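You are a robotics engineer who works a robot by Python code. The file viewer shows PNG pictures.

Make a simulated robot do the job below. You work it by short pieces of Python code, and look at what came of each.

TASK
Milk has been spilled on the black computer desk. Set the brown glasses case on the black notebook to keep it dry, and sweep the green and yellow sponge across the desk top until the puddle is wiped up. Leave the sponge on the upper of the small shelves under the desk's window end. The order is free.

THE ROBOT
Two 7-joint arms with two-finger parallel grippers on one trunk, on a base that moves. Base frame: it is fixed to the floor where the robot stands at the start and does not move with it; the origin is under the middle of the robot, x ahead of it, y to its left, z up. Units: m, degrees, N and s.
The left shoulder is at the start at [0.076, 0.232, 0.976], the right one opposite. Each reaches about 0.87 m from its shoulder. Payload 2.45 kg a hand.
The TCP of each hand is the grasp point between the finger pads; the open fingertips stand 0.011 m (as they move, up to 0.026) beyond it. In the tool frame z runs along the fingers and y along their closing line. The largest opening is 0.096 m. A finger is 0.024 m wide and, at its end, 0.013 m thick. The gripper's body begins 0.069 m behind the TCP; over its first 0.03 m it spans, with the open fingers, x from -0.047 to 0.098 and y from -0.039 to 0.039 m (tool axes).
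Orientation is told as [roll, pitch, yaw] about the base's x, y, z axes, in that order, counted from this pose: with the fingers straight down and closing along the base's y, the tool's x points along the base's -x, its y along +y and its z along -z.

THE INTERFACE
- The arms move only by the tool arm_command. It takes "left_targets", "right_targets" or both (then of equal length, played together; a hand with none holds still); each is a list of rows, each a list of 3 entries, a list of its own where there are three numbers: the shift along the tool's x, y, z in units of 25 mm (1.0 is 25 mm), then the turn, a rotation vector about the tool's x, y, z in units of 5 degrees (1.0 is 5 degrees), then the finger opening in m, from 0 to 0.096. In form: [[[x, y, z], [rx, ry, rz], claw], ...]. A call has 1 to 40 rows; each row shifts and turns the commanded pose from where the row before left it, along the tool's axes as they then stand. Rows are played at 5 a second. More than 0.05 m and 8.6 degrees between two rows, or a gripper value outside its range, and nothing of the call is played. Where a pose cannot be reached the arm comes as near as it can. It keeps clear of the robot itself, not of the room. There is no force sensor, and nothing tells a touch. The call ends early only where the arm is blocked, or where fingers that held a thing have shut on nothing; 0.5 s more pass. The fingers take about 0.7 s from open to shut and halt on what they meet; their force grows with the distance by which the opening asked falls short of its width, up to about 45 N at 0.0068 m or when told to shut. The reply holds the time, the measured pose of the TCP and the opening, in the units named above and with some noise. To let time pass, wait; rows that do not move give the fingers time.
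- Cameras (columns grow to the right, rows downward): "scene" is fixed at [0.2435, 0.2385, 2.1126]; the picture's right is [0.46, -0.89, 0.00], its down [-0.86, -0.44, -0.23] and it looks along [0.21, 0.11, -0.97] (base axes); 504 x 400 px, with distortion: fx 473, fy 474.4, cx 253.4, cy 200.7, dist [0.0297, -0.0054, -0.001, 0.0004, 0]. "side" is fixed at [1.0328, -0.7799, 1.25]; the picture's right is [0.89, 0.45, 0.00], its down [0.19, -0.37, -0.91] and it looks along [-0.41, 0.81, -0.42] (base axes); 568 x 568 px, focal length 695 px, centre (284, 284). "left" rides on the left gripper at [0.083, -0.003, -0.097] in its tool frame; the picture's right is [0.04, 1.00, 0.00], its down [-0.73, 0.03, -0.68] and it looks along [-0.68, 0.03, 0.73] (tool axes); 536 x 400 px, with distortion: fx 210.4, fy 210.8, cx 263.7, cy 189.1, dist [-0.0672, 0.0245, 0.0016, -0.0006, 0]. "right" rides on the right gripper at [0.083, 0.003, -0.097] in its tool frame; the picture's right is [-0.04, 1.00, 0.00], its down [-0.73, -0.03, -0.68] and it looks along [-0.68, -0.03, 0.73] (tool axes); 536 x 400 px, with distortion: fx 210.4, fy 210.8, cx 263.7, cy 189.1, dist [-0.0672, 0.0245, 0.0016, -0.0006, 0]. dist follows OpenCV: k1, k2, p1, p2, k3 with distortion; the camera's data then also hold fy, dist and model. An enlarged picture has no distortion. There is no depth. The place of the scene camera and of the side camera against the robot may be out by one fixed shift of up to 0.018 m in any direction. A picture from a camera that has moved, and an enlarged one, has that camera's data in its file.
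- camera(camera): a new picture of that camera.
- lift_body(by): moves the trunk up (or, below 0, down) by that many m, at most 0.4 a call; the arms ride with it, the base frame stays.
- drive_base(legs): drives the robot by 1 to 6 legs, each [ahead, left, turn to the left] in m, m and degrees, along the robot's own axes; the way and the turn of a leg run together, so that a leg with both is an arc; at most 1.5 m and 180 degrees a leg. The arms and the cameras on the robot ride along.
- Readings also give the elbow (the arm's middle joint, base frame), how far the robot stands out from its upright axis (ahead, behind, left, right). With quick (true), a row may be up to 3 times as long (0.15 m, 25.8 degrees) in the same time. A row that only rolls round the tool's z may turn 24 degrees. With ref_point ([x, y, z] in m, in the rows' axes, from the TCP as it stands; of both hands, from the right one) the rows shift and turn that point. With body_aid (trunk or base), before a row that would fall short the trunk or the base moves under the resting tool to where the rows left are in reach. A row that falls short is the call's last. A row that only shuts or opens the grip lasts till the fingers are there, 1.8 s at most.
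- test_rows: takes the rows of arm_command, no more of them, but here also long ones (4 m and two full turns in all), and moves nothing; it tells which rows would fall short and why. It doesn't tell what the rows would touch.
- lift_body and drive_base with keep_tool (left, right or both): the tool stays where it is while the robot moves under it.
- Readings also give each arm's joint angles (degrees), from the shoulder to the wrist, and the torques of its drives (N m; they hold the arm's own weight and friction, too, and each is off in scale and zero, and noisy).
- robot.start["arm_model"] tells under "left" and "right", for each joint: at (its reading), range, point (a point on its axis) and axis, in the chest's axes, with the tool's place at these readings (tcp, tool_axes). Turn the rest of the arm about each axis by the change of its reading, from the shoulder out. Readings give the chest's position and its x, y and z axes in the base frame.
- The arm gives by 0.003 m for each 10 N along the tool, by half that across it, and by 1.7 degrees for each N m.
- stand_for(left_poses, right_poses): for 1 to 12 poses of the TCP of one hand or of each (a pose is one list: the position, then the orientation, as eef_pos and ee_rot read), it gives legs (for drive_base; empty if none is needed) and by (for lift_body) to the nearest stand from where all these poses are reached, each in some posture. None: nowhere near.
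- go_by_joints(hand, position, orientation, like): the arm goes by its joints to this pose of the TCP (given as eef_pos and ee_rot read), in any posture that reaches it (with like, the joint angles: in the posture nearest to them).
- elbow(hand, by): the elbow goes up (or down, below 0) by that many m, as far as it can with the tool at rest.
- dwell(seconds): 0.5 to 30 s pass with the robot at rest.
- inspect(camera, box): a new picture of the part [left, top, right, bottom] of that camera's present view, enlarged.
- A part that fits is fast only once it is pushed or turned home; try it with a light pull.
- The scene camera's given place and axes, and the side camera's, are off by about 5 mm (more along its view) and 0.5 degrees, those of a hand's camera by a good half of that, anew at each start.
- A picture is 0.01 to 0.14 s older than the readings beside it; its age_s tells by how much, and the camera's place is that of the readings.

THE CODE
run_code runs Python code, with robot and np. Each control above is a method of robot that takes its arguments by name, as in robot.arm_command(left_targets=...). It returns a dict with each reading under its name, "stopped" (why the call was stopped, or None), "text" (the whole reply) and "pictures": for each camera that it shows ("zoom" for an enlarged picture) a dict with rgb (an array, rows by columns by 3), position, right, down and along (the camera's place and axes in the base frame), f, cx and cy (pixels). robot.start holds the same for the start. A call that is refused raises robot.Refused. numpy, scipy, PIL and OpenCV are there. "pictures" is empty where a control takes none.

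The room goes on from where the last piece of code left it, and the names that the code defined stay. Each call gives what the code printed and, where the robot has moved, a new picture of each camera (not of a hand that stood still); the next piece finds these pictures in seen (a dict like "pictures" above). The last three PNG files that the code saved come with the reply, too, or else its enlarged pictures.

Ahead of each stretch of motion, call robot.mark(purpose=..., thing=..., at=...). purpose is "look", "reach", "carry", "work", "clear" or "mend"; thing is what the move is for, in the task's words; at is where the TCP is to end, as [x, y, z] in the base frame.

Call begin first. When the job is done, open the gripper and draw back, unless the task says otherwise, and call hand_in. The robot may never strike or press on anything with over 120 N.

Request:
begin()

```text
The code runs in /workdir/runs/start0.
clock: 0.0
left_eef_pos: [0.3919, 0.4108, 1.0096]
left_ee_rot: [0.1, 0.0, -0.1]
left_grip_width: 0.0957
left_joint angles: [164.3, 74.6, -114.1, 109.3, 115.6, -115.5, 37.3]
left_joint torques: [10.09, -10.5, 7.16, -2.29, -0.16, 0.19, -0.01]
left_elbow: [0.1487, 0.558, 1.0692]
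right_eef_pos: [0.4494, -0.0476, 1.0016]
right_ee_rot: [0.0, 0.0, -0.1]
right_grip_width: 0.0958
right_joint angles: [122.1, 22.0, -69.6, 99.4, -69.3, 112.6, -95.6]
right_joint torques: [17.64, 1.12, 8.15, -1.57, 0.08, -0.09, 0.04]
right_elbow: [0.3887, -0.3355, 1.0831]
trunk travel left (down, up): [-0.148, 0.418]
robot x, y, heading: [0.0048, -0.0016, 0.2]
stands out: [0.497, 0.275, 0.63, 0.403]
chest position: [0.06, 0.003, 0.9798]
chest axes: [[0.9616, -0.0006, -0.2745], [0.0, 1.0, -0.0022], [0.2745, 0.0021, 0.9616]]
at 0 s; pictures: scene, right, left, side
```

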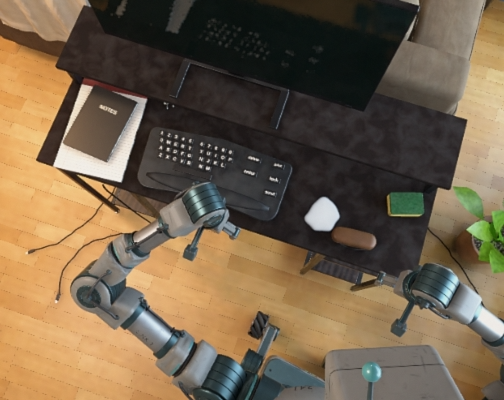

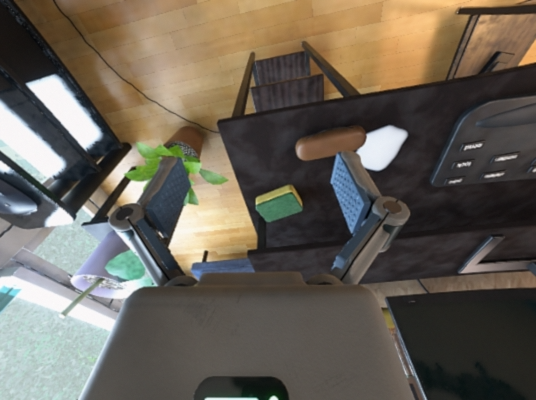

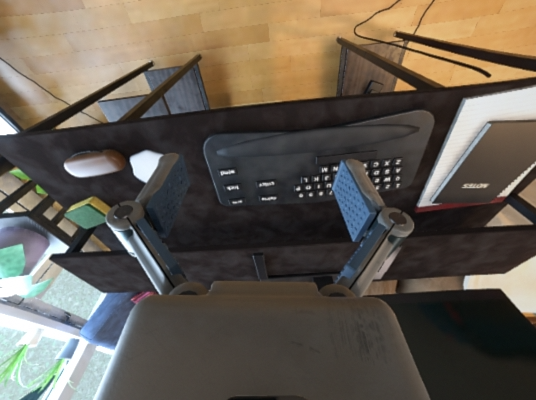

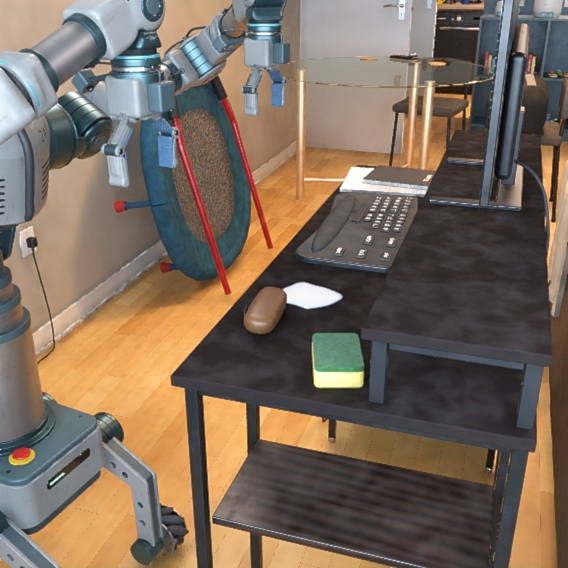

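```python
import numpy as np, cv2
from PIL import Image
S=robot.start
print(S.keys())
for k,v in S['pictures'].items():
    print(k,{a:b for a,b in v.items() if a!='rgb'})
print(S['arm_model'])
def sv(p,name,s=1):
    im=Image.fromarray(np.asarray(p['rgb']).astype(np.uint8))
    if s!=1: im=im.resize((int(im.width*s),int(im.height*s)),Image.LANCZOS)
    im.save(name)
sv(S['pictures']['scene'],'a.png',2.5)
sv(S['pictures']['side'],'b.png',2)
sv(S['pictures']['right'],'c.png',2.5)
```

```text
dict_keys(['stopped', 'text', 'clock', 'left_eef_pos', 'left_ee_rot', 'left_grip_width', 'left_joint angles', 'left_joint torques', 'left_elbow', 'right_eef_pos', 'right_ee_rot', 'right_grip_width', 'right_joint angles', 'right_joint torques', 'right_elbow', 'trunk travel left (down, up)', 'robot x, y, heading', 'stands out', 'chest position', 'chest axes', 'pictures', 'arm_model'])
scene {'position': array([0.2435, 0.2385, 2.1126]), 'right': array([ 0.4568, -0.8896,  0.    ]), 'down': array([-0.8649, -0.4441, -0.234 ]), 'along': array([ 0.2082,  0.1069, -0.9722]), 'f': 473.0, 'cx': 253.4, 'cy': 200.7, 'fy': 474.4, 'dist': array([ 0.0297, -0.0054, -0.001 ,  0.0004,  0.    ]), 'model': 'radial', 'age_s': 0.121}
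right {'position': array([ 0.3676, -0.0446,  1.1003]), 'right': array([ 0.042 ,  0.9992, -0.0016]), 'down': array([ 0.7348, -0.0298,  0.6776]), 'along': array([ 0.6769, -0.0296, -0.7354]), 'f': 210.4, 'cx': 263.7, 'cy': 189.1, 'fy': 210.8, 'dist': array([-0.0672,  0.0245,  0.0016, -0.0006,  0.    ]), 'model': 'radial', 'age_s': 0.027}
left {'position': array([0.3107, 0.4072, 1.1058]), 'right': array([-0.0398,  0.9992, -0.0011]), 'down': array([0.7327, 0.0299, 0.6799]), 'along': array([ 0.6794,  0.0263, -0.7333]), 'f': 210.4, 'cx': 263.7, 'cy': 189.1, 'fy': 210.8, 'dist': array([-0.0672,  0.0245,  0.0016, -0.0006,  0.    ]), 'model': 'radial', 'age_s': 0.029}
side {'position': array([ 1.0328, -0.7799,  1.25  ]), 'right': array([0.8949, 0.4463, 0.    ]), 'down': array([ 0.1856, -0.3722, -0.9094]), 'along': array([-0.4059,  0.8138, -0.4159]), 'f': 694.8, 'cx': 284.0, 'cy': 284.0, 'age_s': 0.105}
{'left': {'at': [164.29, 74.6, -114.12, 109.32, 115.57, -115.55, 37.33], 'range': [[-66.0, 170.0], [-23.0, 147.0], [-147.0, 147.0], [2.0, 144.0], [-164.0, 164.0], [-115.0, 115.0], [-172.0, 172.0]], 'point': [[0.0149, 0.1593, 0.0006], [0.0148, 0.2303, 0.0007], [0.022, 0.3295, 0.0273], [0.058, 0.5536, 0.1117], [0.1241, 0.5231, 0.1886], [0.2467, 0.4049, 0.3205], [0.2621, 0.4051, 0.2676]], 'axis': [[0.0006, -1.0, -0.0021], [-0.964, -0.0011, 0.266], [-0.0701, -0.9636, -0.258], [0.775, 0.1103, -0.6223], [-0.5695, 0.5487, -0.612], [-0.5816, -0.7951, -0.1716], [-0.2784, -0.0036, 0.9605]], 'slides': [False, False, False, False, False, False, False], 'tcp': [0.3043, 0.4057, 0.122], 'tool_axes': [[-0.9605, 0.0001, -0.2784], [-0.001, 1.0, 0.0035], [0.2784, 0.0036, -0.9605]]}, 'right': {'at': [122.12, 22.0, -69.57, 99.43, -69.27, 112.59, -95.57], 'range': [[-66.0, 170.0], [-23.0, 147.0], [-147.0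, 147.0], [2.0, 144.0], [-164.0, 164.0], [-115.0, 115.0], [-172.0, 172.0]], 'point': [[0.0151, -0.1635, -0.0001], [0.0151, -0.2345, -0.0003], [0.0957, -0.2731, 0.0508], [0.2872, -0.3369, 0.1847], [0.3091, -0.2507, 0.2422], [0.3046, -0.0531, 0.3277], [0.3199, -0.0529, 0.2749]], 'axis': [[0.0006, -1.0, -0.0021], [0.5359, 0.0021, -0.8443], [0.7831, -0.3751, 0.4961], [-0.6123, -0.3255, 0.7205], [-0.021, 0.9177, 0.3967], [-0.9559, 0.0979, -0.277], [0.2786, 0.0031, -0.9604]], 'slides': [False, False, False, False, False, False, False], 'tcp': [0.3621, -0.0524, 0.1293], 'tool_axes': [[-0.9604, 0.0009, -0.2786], [0.0, 1.0, 0.0032], [0.2786, 0.0031, -0.9604]]}}
at 0 s; pictures: a.png, b.png, c.png
```

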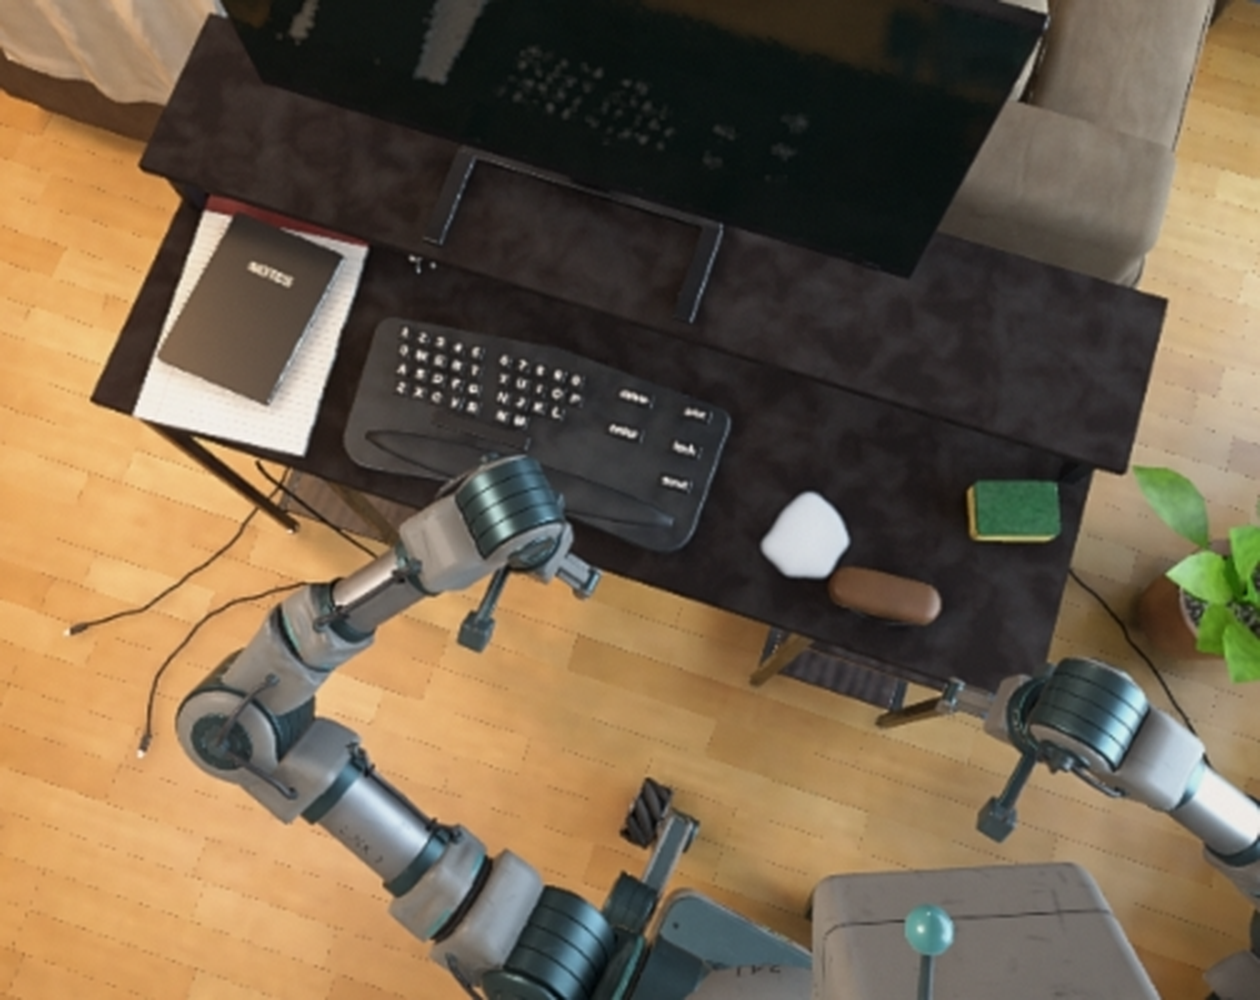

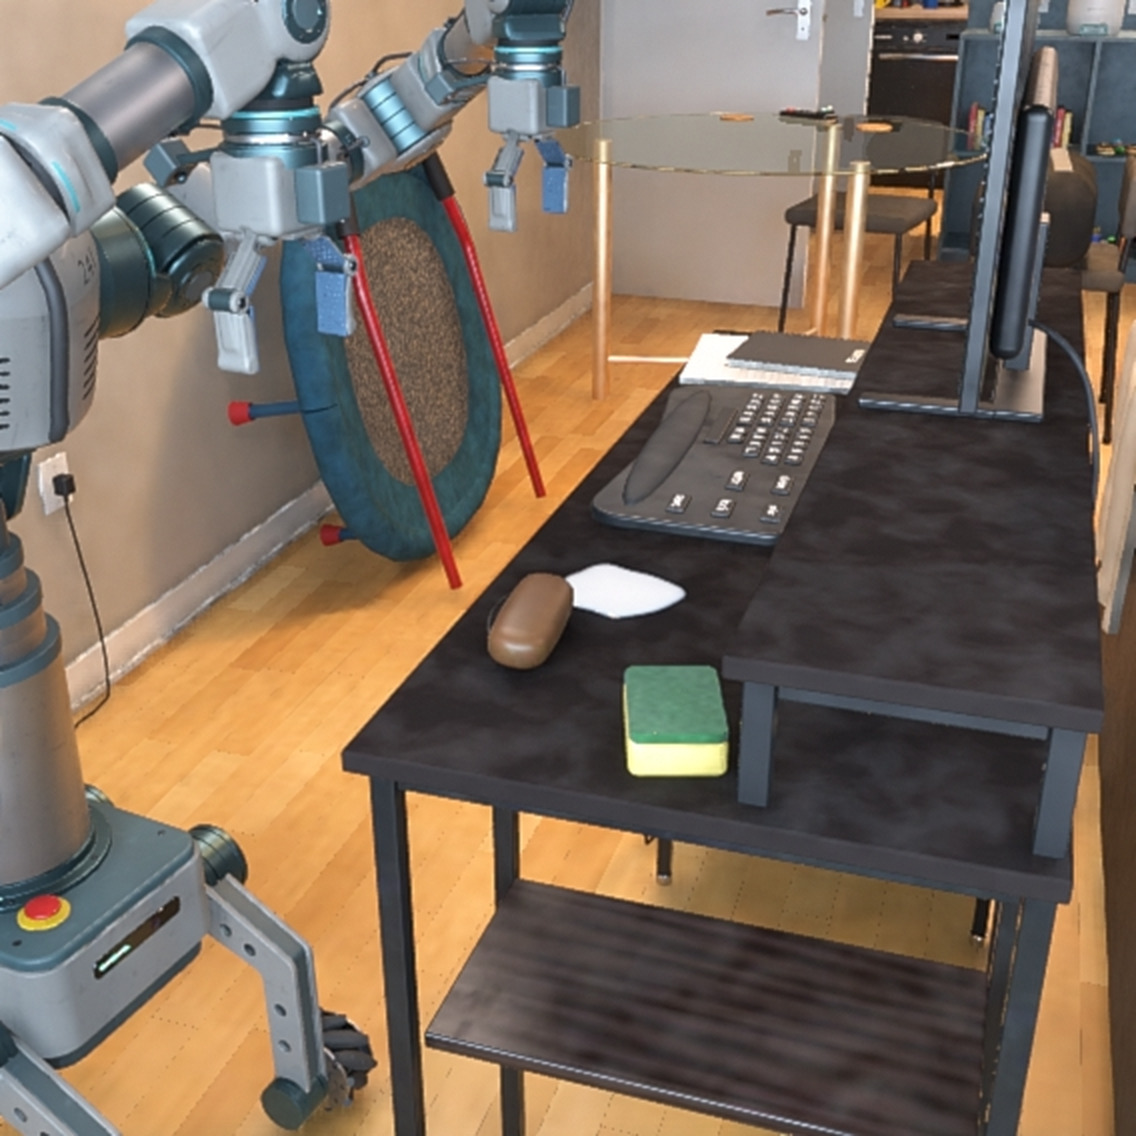

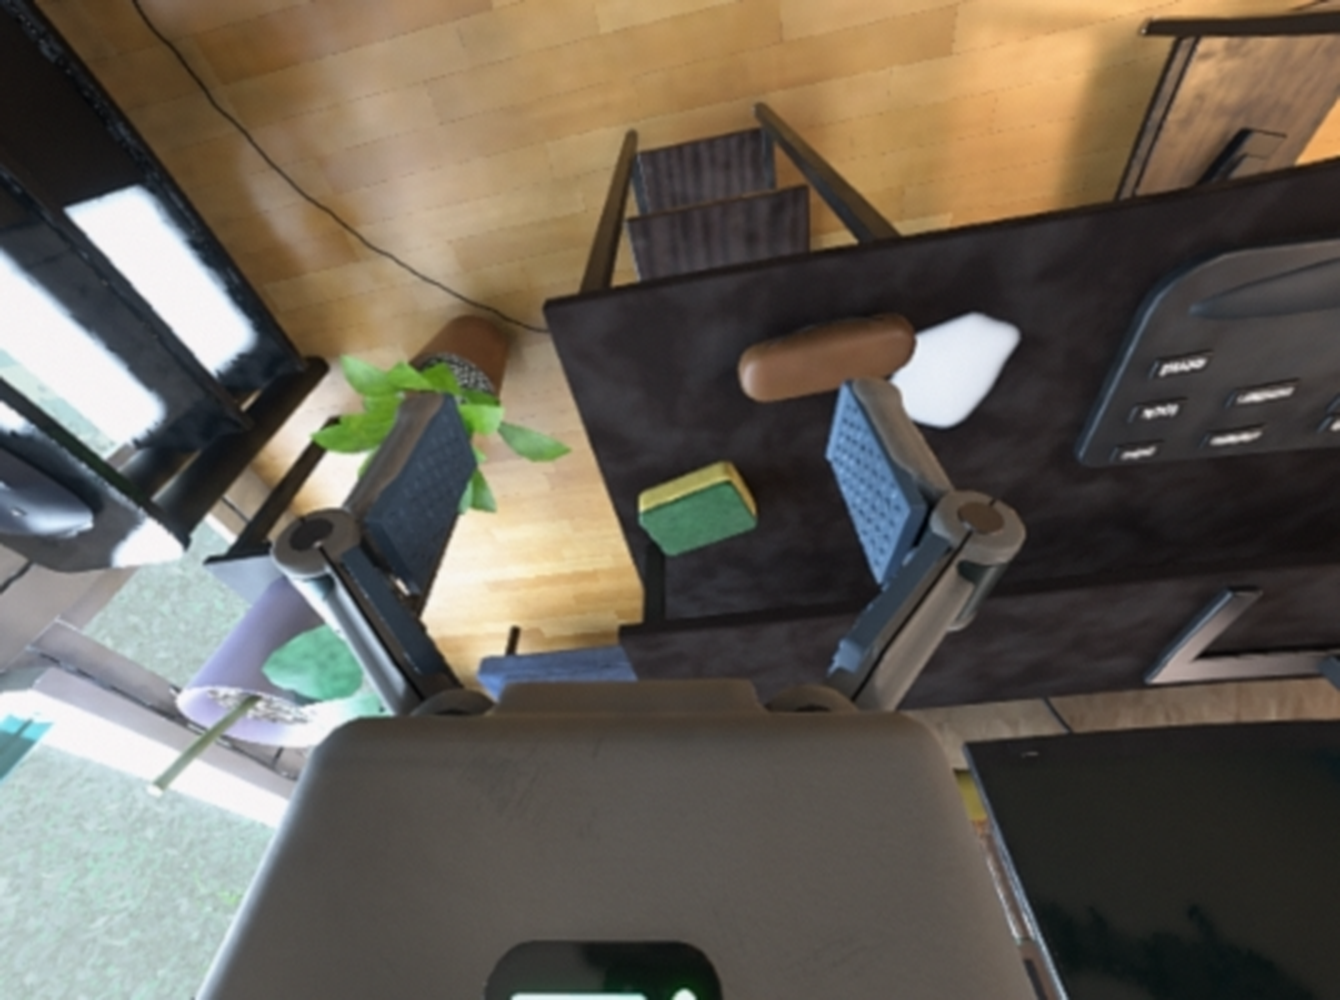

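```python
def ray(p,u,v):
    fx=p['f']; fy=p.get('fy',fx)
    d=p.get('dist',None)
    if d is not None and np.any(d):
        K=np.array([[fx,0,p['cx']],[0,fy,p['cy']],[0,0,1.]])
        x,y=cv2.undistortPointsIter(np.array([[[u,v]]],float),K,np.array(d,float),None,None,(3,100,1e-10))[0,0]
    else:
        x=(u-p['cx'])/fx; y=(v-p['cy'])/fy
    r=np.array(p['along'])+x*np.array(p['right'])+y*np.array(p['down'])
    return np.array(p['position'],float), r/np.linalg.norm(r)
def onz(p,u,v,z):
    o,r=ray(p,u,v); return o+r*(z-o[2])/r[2]
def proj(p,X):
    X=np.atleast_2d(X)-np.array(p['position'])
    c=np.stack([X@p['right'],X@p['down'],X@p['along']],1)
    fx=p['f']; fy=p.get('fy',fx)
    K=np.array([[fx,0,p['cx']],[0,fy,p['cy']],[0,0,1.]])
    d=p.get('dist',None)
    if d is None: d=np.zeros(5)
    return cv2.projectPoints(c,np.zeros(3),np.zeros(3),K,np.array(d,float))[0][:,0]
def tri(obs):
    A=np.zeros((3,3));b=np.zeros(3);R=[]
    for p,u,v in obs:
        o,r=ray(p,u,v);M=np.eye(3)-np.outer(r,r);A+=M;b+=M@o;R.append((o,M))
    X=np.linalg.solve(A,b)
    return X,[round(float(np.linalg.norm(M@(X-o))),4) for o,M in R]
def zoom(cam,box,name=None):
    p=robot.inspect(camera=cam,box=box)['pictures']['zoom']
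    if name: sv(p,name)
    return p
z1=zoom('scene',[290,170,450,300],'a.png')
z2=zoom('side',[160,260,400,430],'b.png')
z3=zoom('right',[205,30,425,250],'c.png')
for z in (z1,z2,z3): print(z['rgb'].shape,{a:b for a,b in z.items() if a!='rgb'})
```

```text
(396, 504, 3) {'position': array([0.2435, 0.2385, 2.1126]), 'right': array([ 0.4568, -0.8896,  0.    ]), 'down': array([-0.8649, -0.4441, -0.234 ]), 'along': array([ 0.2082,  0.1069, -0.9722]), 'f': 1445.1, 'cx': -102.6, 'cy': 93.3, 'age_s': 0.121}
(568, 568, 3) {'position': array([ 1.0328, -0.7799,  1.25  ]), 'right': array([0.8949, 0.4463, 0.    ]), 'down': array([ 0.1856, -0.3722, -0.9094]), 'along': array([-0.4059,  0.8138, -0.4159]), 'f': 1644.3, 'cx': 293.5, 'cy': 139.6, 'age_s': 0.105}
(396, 536, 3) {'position': array([ 0.3676, -0.0446,  1.1003]), 'right': array([ 0.042 ,  0.9992, -0.0016]), 'down': array([ 0.7348, -0.0298,  0.6776]), 'along': array([ 0.6769, -0.0296, -0.7354]), 'f': 361.4, 'cx': 174.3, 'cy': 287.6, 'age_s': 0.027}
at 0 s; pictures: a.png, b.png, c.png
```

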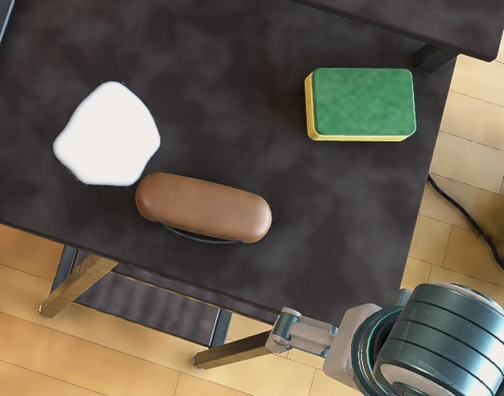

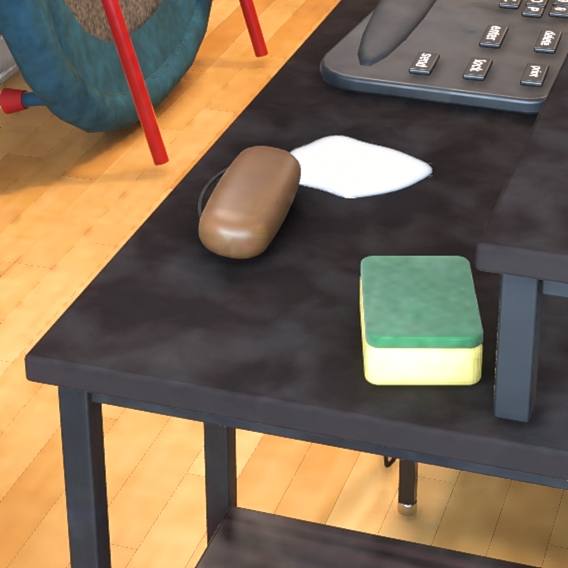

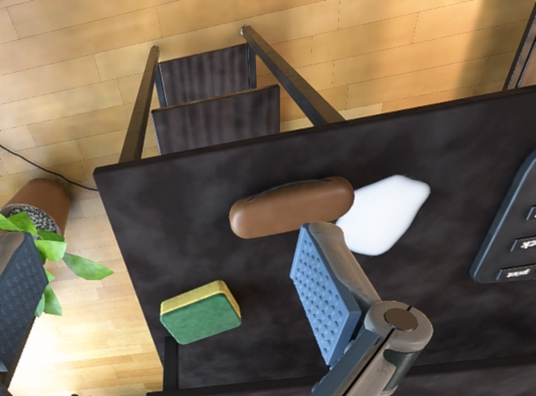

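```python
sp1=zoom('scene',[365,172,449,238],'a.png')
sp2=zoom('side',[295,315,395,415],'b.png')
sp3=zoom('right',[235,170,325,237],'c.png')
for z,n in ((sp1,'a'),(sp2,'b'),(sp3,'c')): sv(z,n+'.png',2)
```

```text
at 0 s; pictures: a.png, b.png, c.png
```

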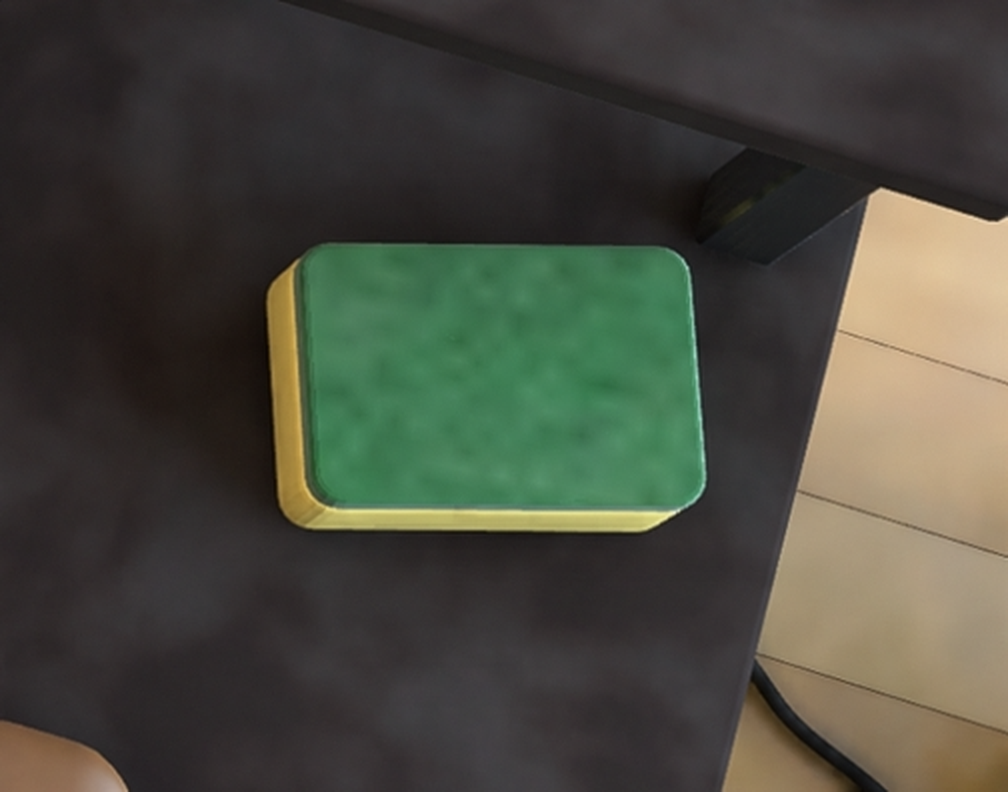

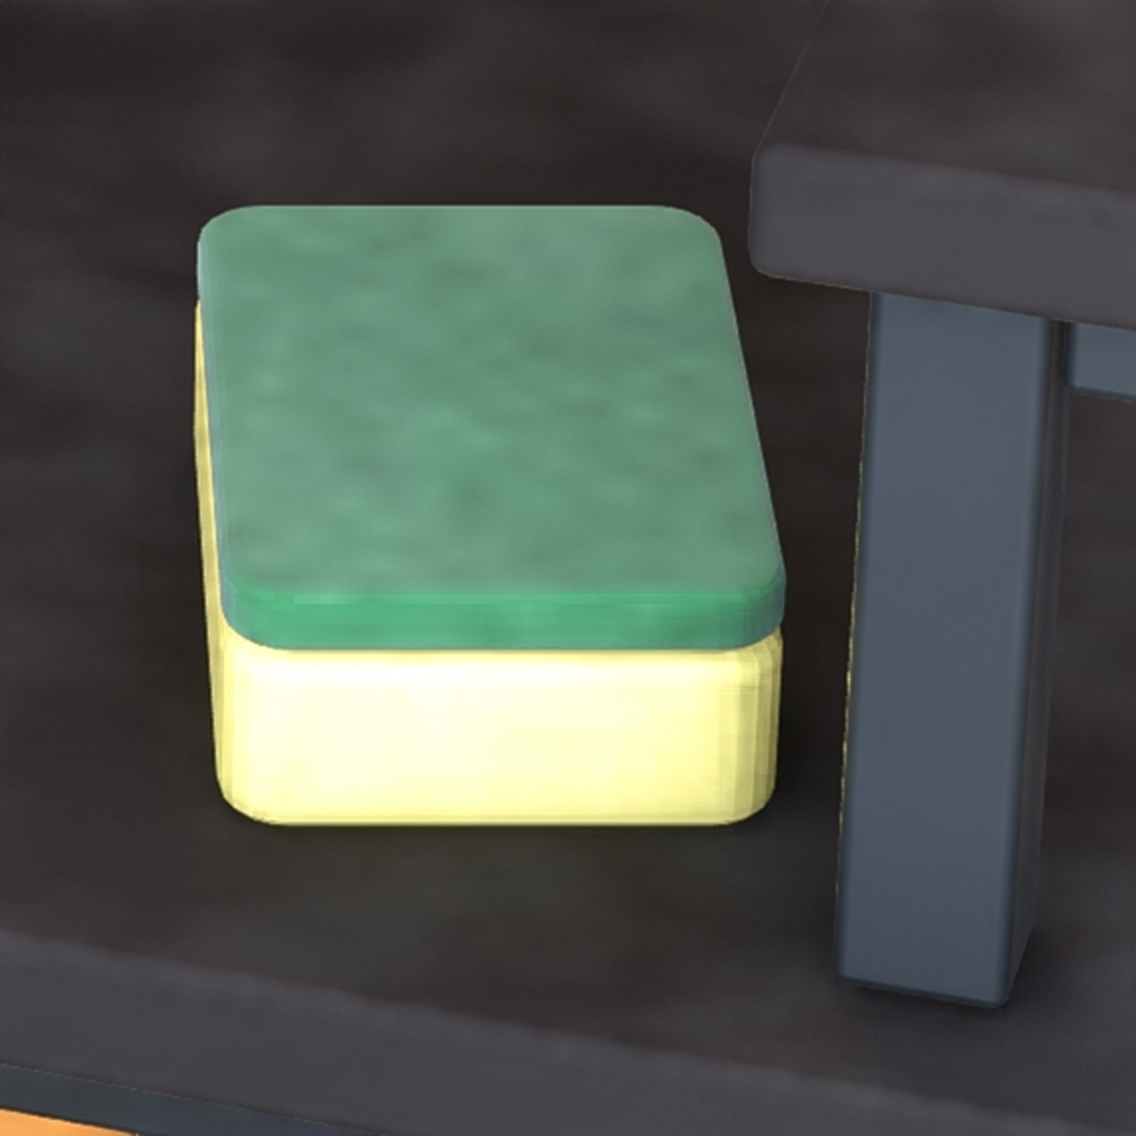

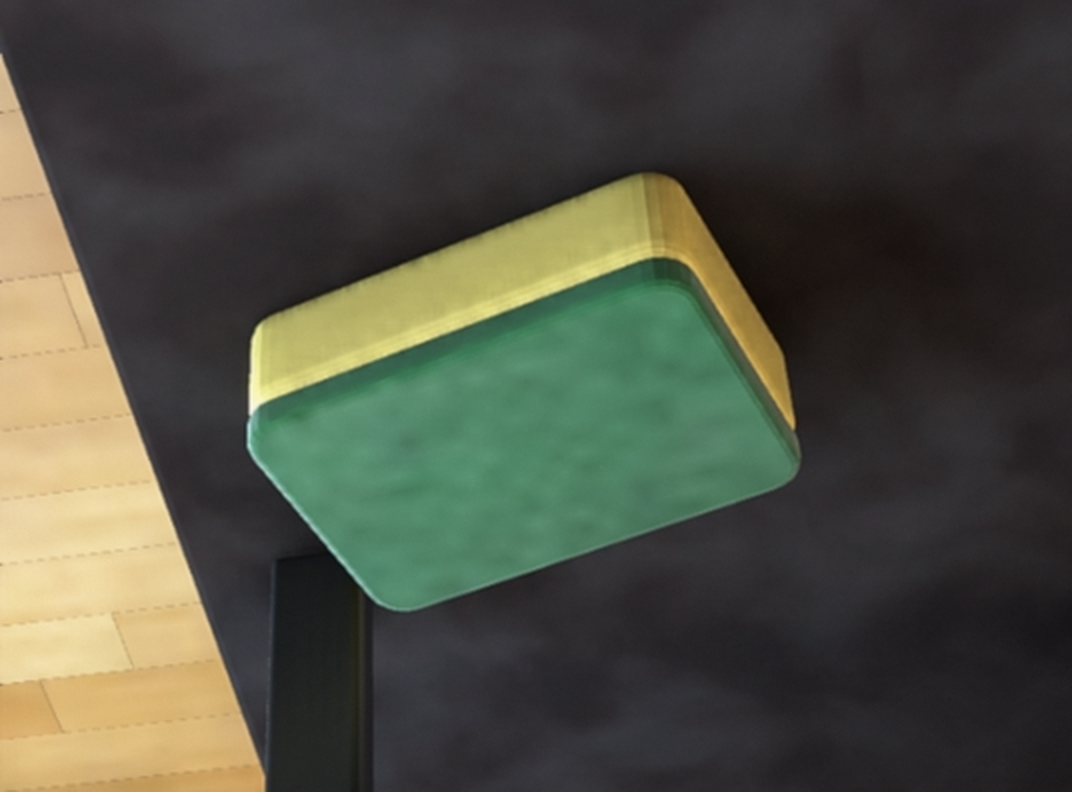

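```python
cs1=zoom('scene',[298,190,382,256],'a.png')
cs2=zoom('side',[238,255,348,365],'b.png')
cs3=zoom('right',[288,105,418,202],'c.png')
for z,n in ((cs1,'a'),(cs2,'b'),(cs3,'c')): sv(z,n+'.png',2)
```

```text
at 0 s; pictures: a.png, b.png, c.png
```

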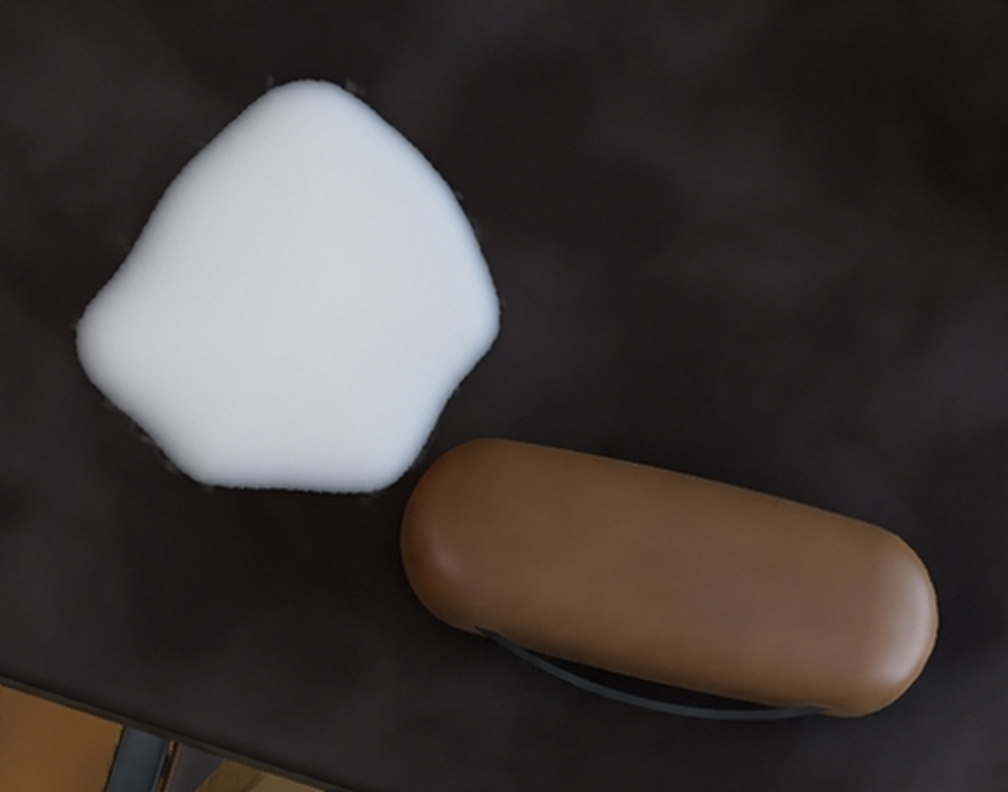

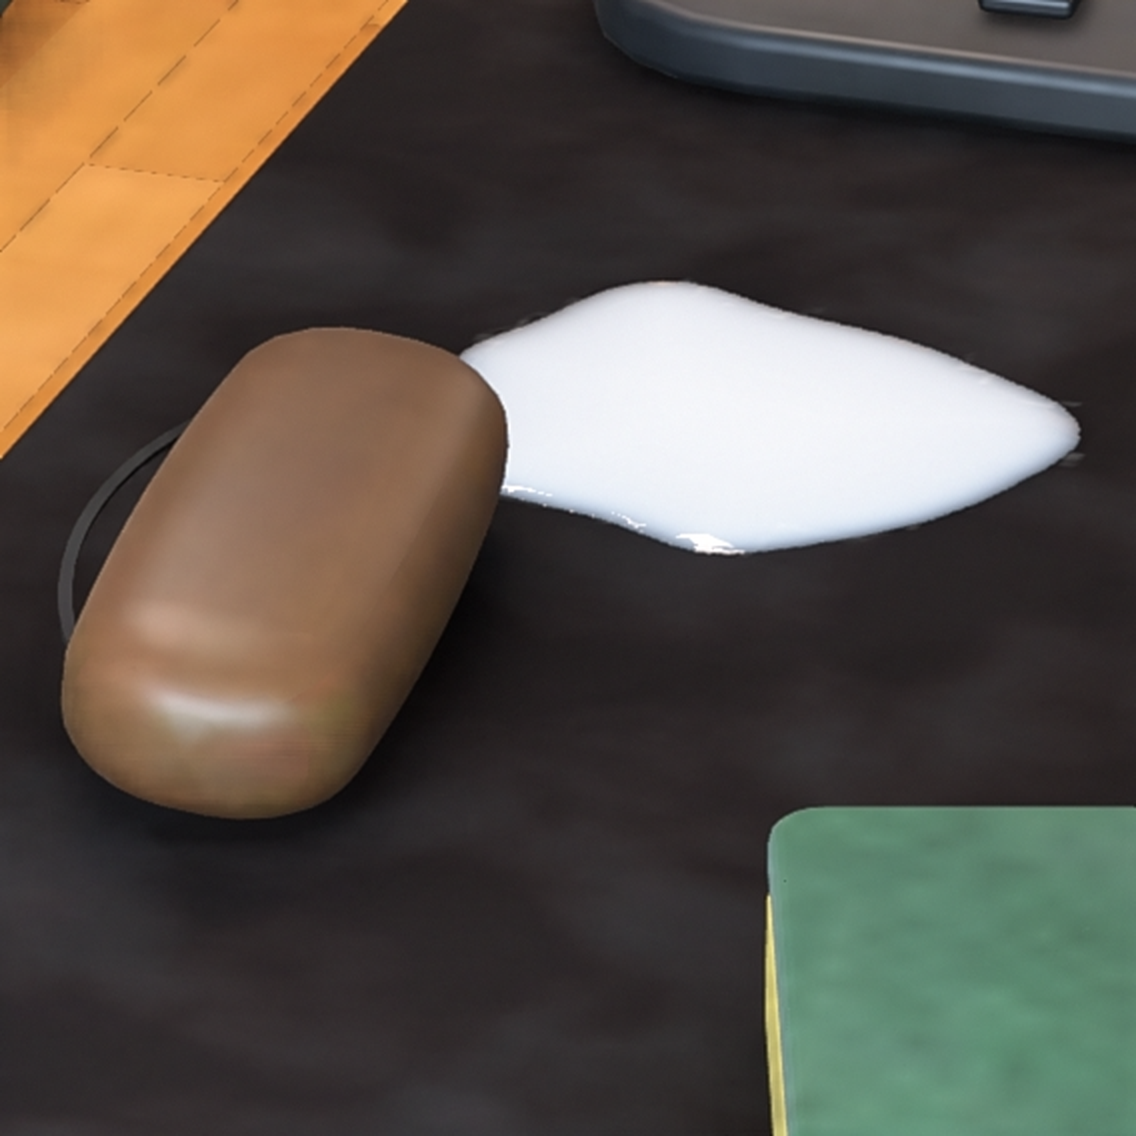

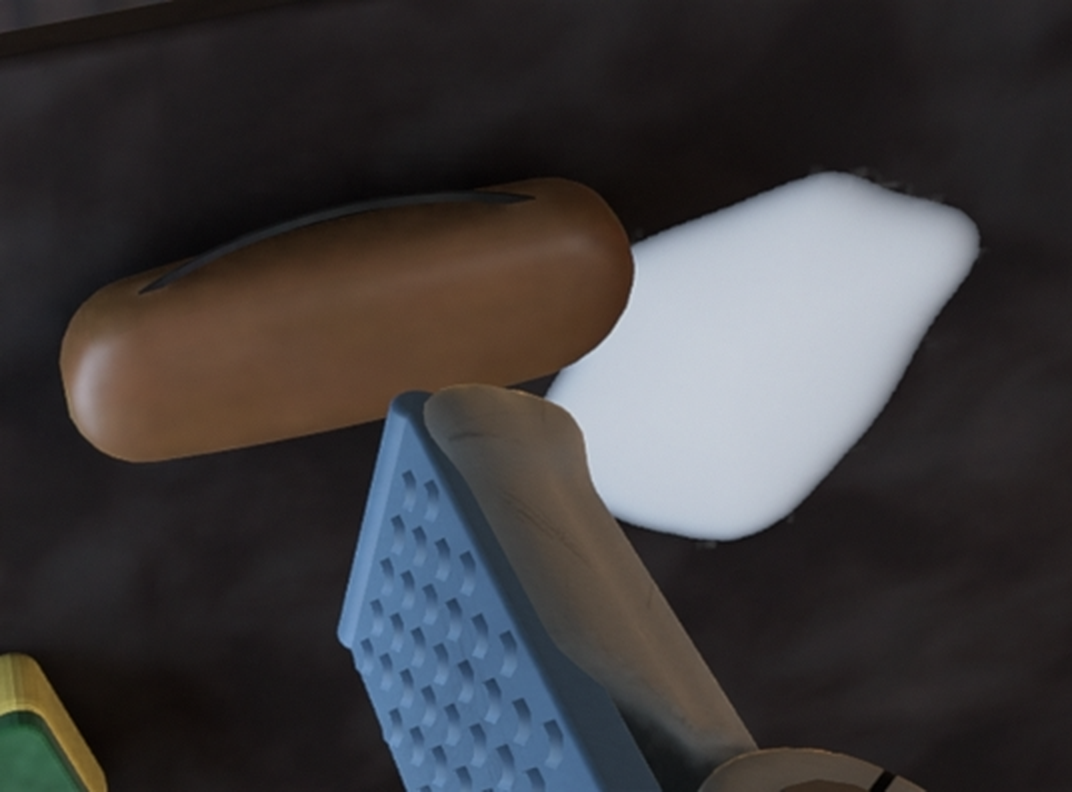

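```python
nb1=zoom('scene',[25,65,175,190],'a.png')
nb2=zoom('side',[335,130,440,235],'b.png')
nb3=zoom('left',[400,80,536,225],'c.png')
for z,n in ((nb1,'a'),(nb2,'b'),(nb3,'c')): sv(z,n+'.png',2)
```

```text
at 0 s; pictures: a.png, b.png, c.png
```

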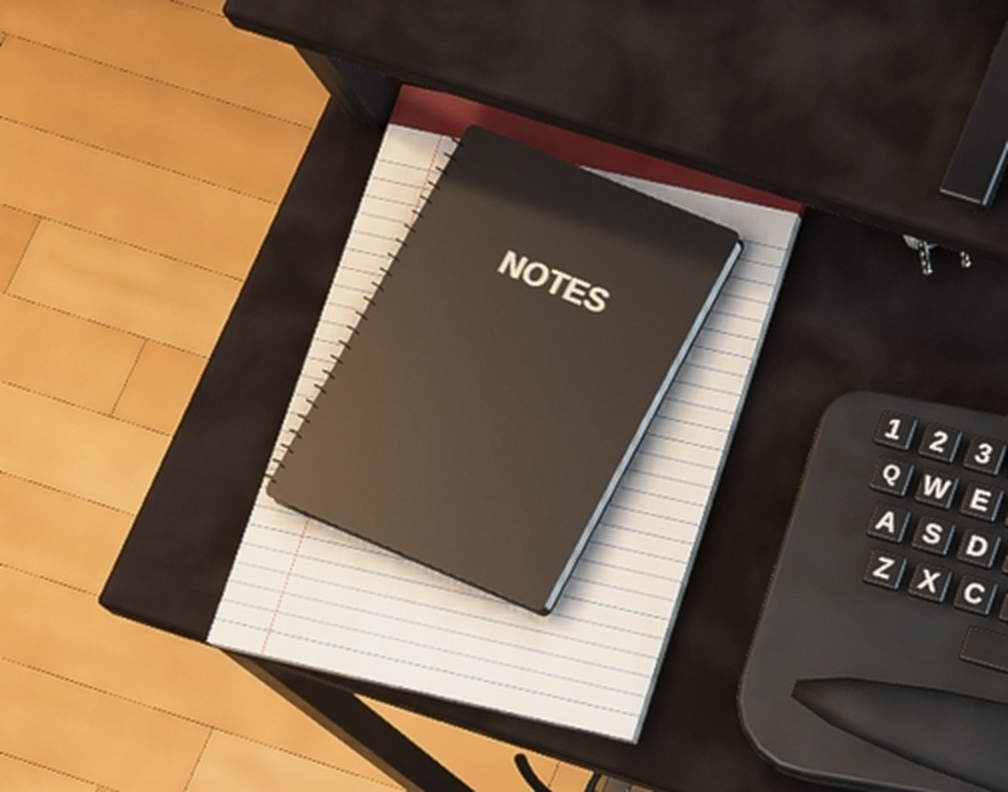

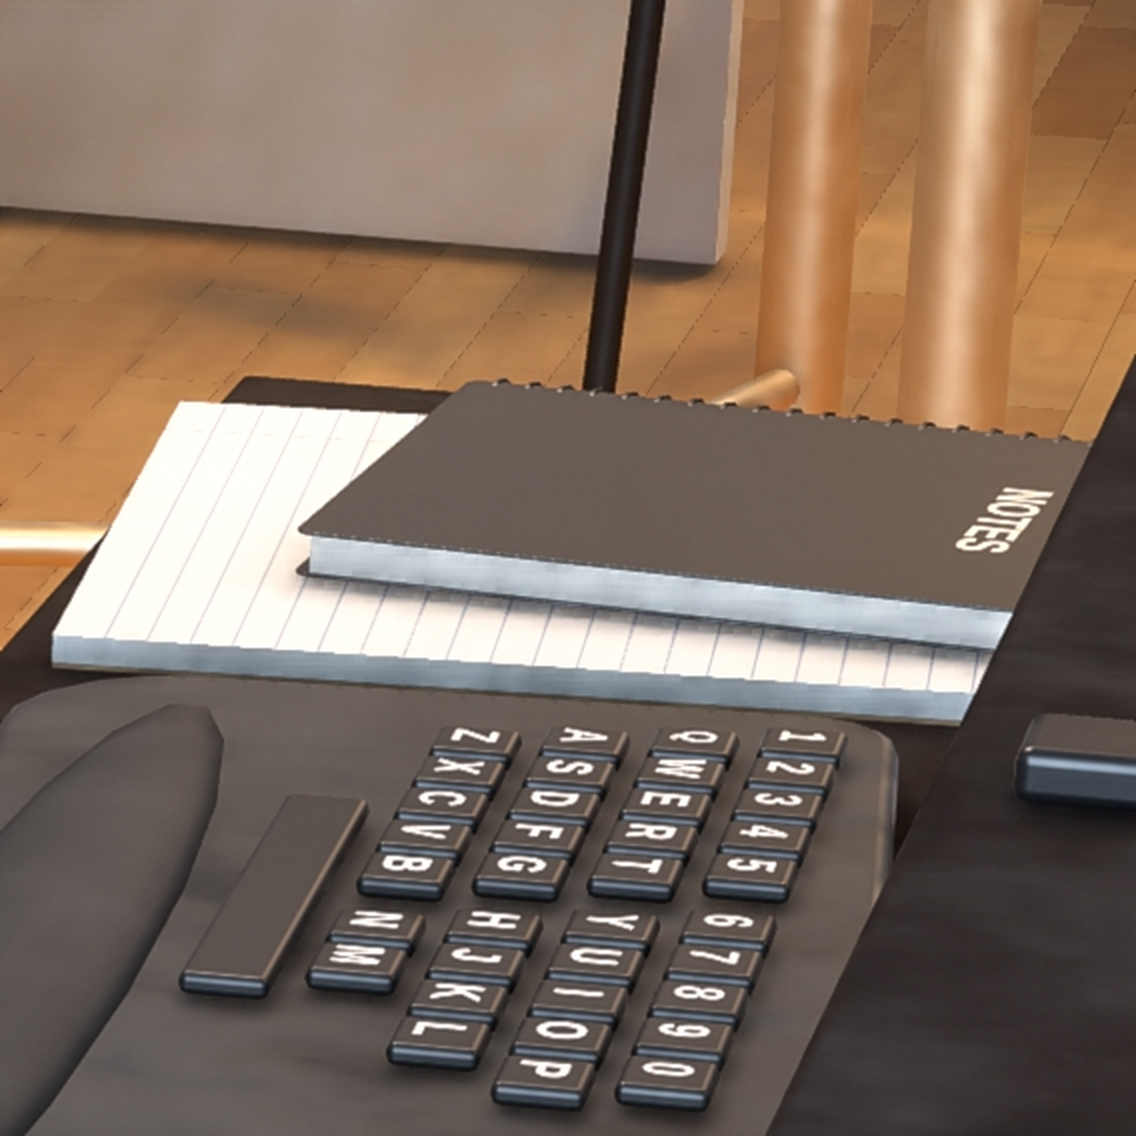

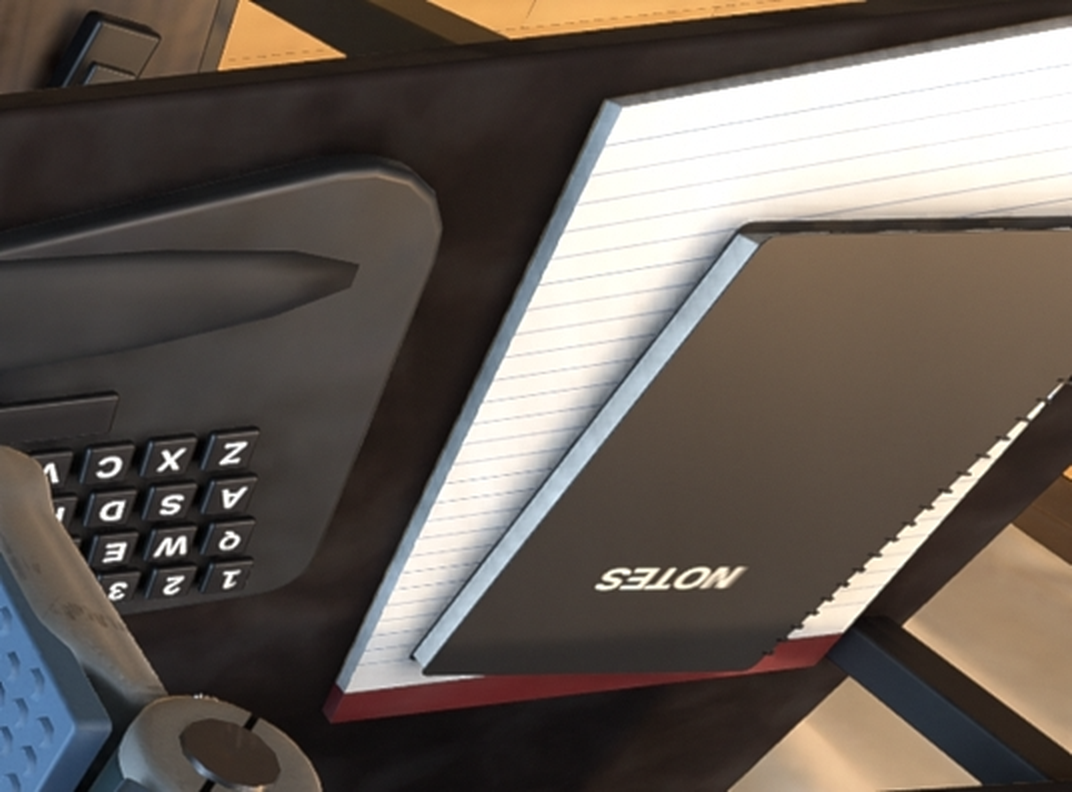

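```python
np.set_printoptions(precision=4,suppress=True,linewidth=160)
def h(p,u,v): return (p,u/2,v/2)
P0=S['pictures']
pts={
 'sp_far_left':[h(sp1,301,243),h(sp2,715,205),h(sp3,810,474)],
 'sp_far_right':[h(sp1,688,246),h(sp2,787,592),h(sp3,386,617)],
 'sp_near_right':[h(sp1,709,507),h(sp2,230,592),h(sp3,243,435)],
 'sp_near_left':[h(sp1,317,505),h(sp2,200,206),h(sp3,677,277)],
 'leg_foot':[h(sp1,768,265),h(sp2,836,983),h(sp3,273,560)],
 'pud_far':[h(cs1,315,80),h(cs2,1080,428),h(cs3,738,540)],
 'pud_left':[h(cs1,78,340),h(cs2,665,281),h(cs3,977,232)],
 'nb_near_right':[h(nb1,545,611),h(nb2,297,532),h(nb3,766,236)],
 'pad_near_right':[h(nb1,635,740),h(nb2,53,632),h(nb3,622,107)],
 'nb_S':[h(nb1,598,301),h(nb2,981,545),h(nb3,610,581)],
 'key_Z':[h(nb1,881,570),h(nb2,475,737),h(nb3,232,452)],
 'key_1':[h(nb1,893,430),h(nb2,802,737),h(nb3,229,579)],
 'desk_near_right':[(z2,25,356),(z3,94,174)],
 'desk_near_left':[h(nb1,99,600),h(nb2,243,377)],
}
for k,o in pts.items():
    print(k,*tri(o))
    if len(o)==3:
        print('     sc+side',tri(o[:2])[0],' side+hand',tri(o[1:])[0],' sc+hand',tri([o[0],o[2]])[0])
sh1=zoom('side',[160,350,378,568],'a.png')
sh2=zoom('right',[210,25,370,145],'b.png')
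sh3=zoom('left',[0,40,230,240],'c.png')
for z,n in ((sh1,'a'),(sh2,'b'),(sh3,'c')): sv(z,n+'.png',2)
```

```text
sp_far_left [0.7376 0.0388 0.7752] [0.0056, 0.0045, 0.0068]
     sc+side [0.7364 0.0443 0.7748]  side+hand [0.7398 0.0343 0.7776]  sc+hand [0.7387 0.0375 0.7702]
sp_far_right [ 0.7784 -0.0456  0.7765] [0.0057, 0.0045, 0.0076]
     sc+side [ 0.7779 -0.0396  0.7757]  side+hand [ 0.7803 -0.0504  0.7789]  sc+hand [ 0.7791 -0.0473  0.7722]
sp_near_right [ 0.7209 -0.0732  0.7766] [0.0044, 0.0046, 0.006]
     sc+side [ 0.7205 -0.0685  0.7758]  side+hand [ 0.7231 -0.0765  0.7782]  sc+hand [ 0.7197 -0.0747  0.7747]
sp_near_left [0.6801 0.0096 0.7761] [0.0062, 0.0043, 0.0069]
     sc+side [0.6785 0.0153 0.7747]  side+hand [0.6831 0.005  0.7786]  sc+hand [0.6795 0.0082 0.7734]
leg_foot [ 0.7956 -0.0715  0.7453] [0.0057, 0.0041, 0.0071]
     sc+side [ 0.7952 -0.0658  0.7435]  side+hand [ 0.7976 -0.0761  0.7477]  sc+hand [ 0.7949 -0.0729  0.7432]
pud_far [0.6498 0.2026 0.743 ] [0.0069, 0.0043, 0.0076]
     sc+side [0.647  0.2082 0.743 ]  side+hand [0.6525 0.196  0.7471]  sc+hand [0.652  0.2029 0.7352]
pud_left [0.5628 0.2284 0.7409] [0.0048, 0.0047, 0.0058]
     sc+side [0.5609 0.2321 0.7423]  side+hand [0.5653 0.2236 0.7441]  sc+hand [0.5642 0.229  0.7324]
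nb_near_right [0.4473 0.8306 0.7598] [0.0082, 0.0036, 0.0066]
     sc+side [0.4438 0.8351 0.7589]  side+hand [0.4519 0.8232 0.7632]  sc+hand [0.4464 0.8309 0.7571]
pad_near_right [0.4132 0.7645 0.7487] [0.0077, 0.0039, 0.0063]
     sc+side [0.41   0.7689 0.7482]  side+hand [0.4179 0.7576 0.7523]  sc+hand [0.4127 0.7663 0.7434]
nb_S [0.5945 0.8866 0.7621] [0.01, 0.0028, 0.0084]
     sc+side [0.5905 0.8941 0.7592]  side+hand [0.599  0.8776 0.7654]  sc+hand [0.5922 0.8841 0.7638]
key_Z [0.5377 0.6965 0.7617] [0.0097, 0.0036, 0.0081]
     sc+side [0.5339 0.704  0.7588]  side+hand [0.5425 0.6893 0.7644]  sc+hand [0.534  0.6929 0.7661]
key_1 [0.6009 0.7258 0.7625] [0.0095, 0.0033, 0.008]
     sc+side [0.5976 0.7337 0.7593]  side+hand [0.6053 0.7188 0.765 ]  sc+hand [0.5967 0.722  0.7674]
desk_near_right [ 0.534  -0.1325  0.7461] [0.0041, 0.0041]
desk_near_left [0.3536 1.038  0.7371] [0.0047, 0.0047]
at 0 s; pictures: a.png, b.png, c.png
```

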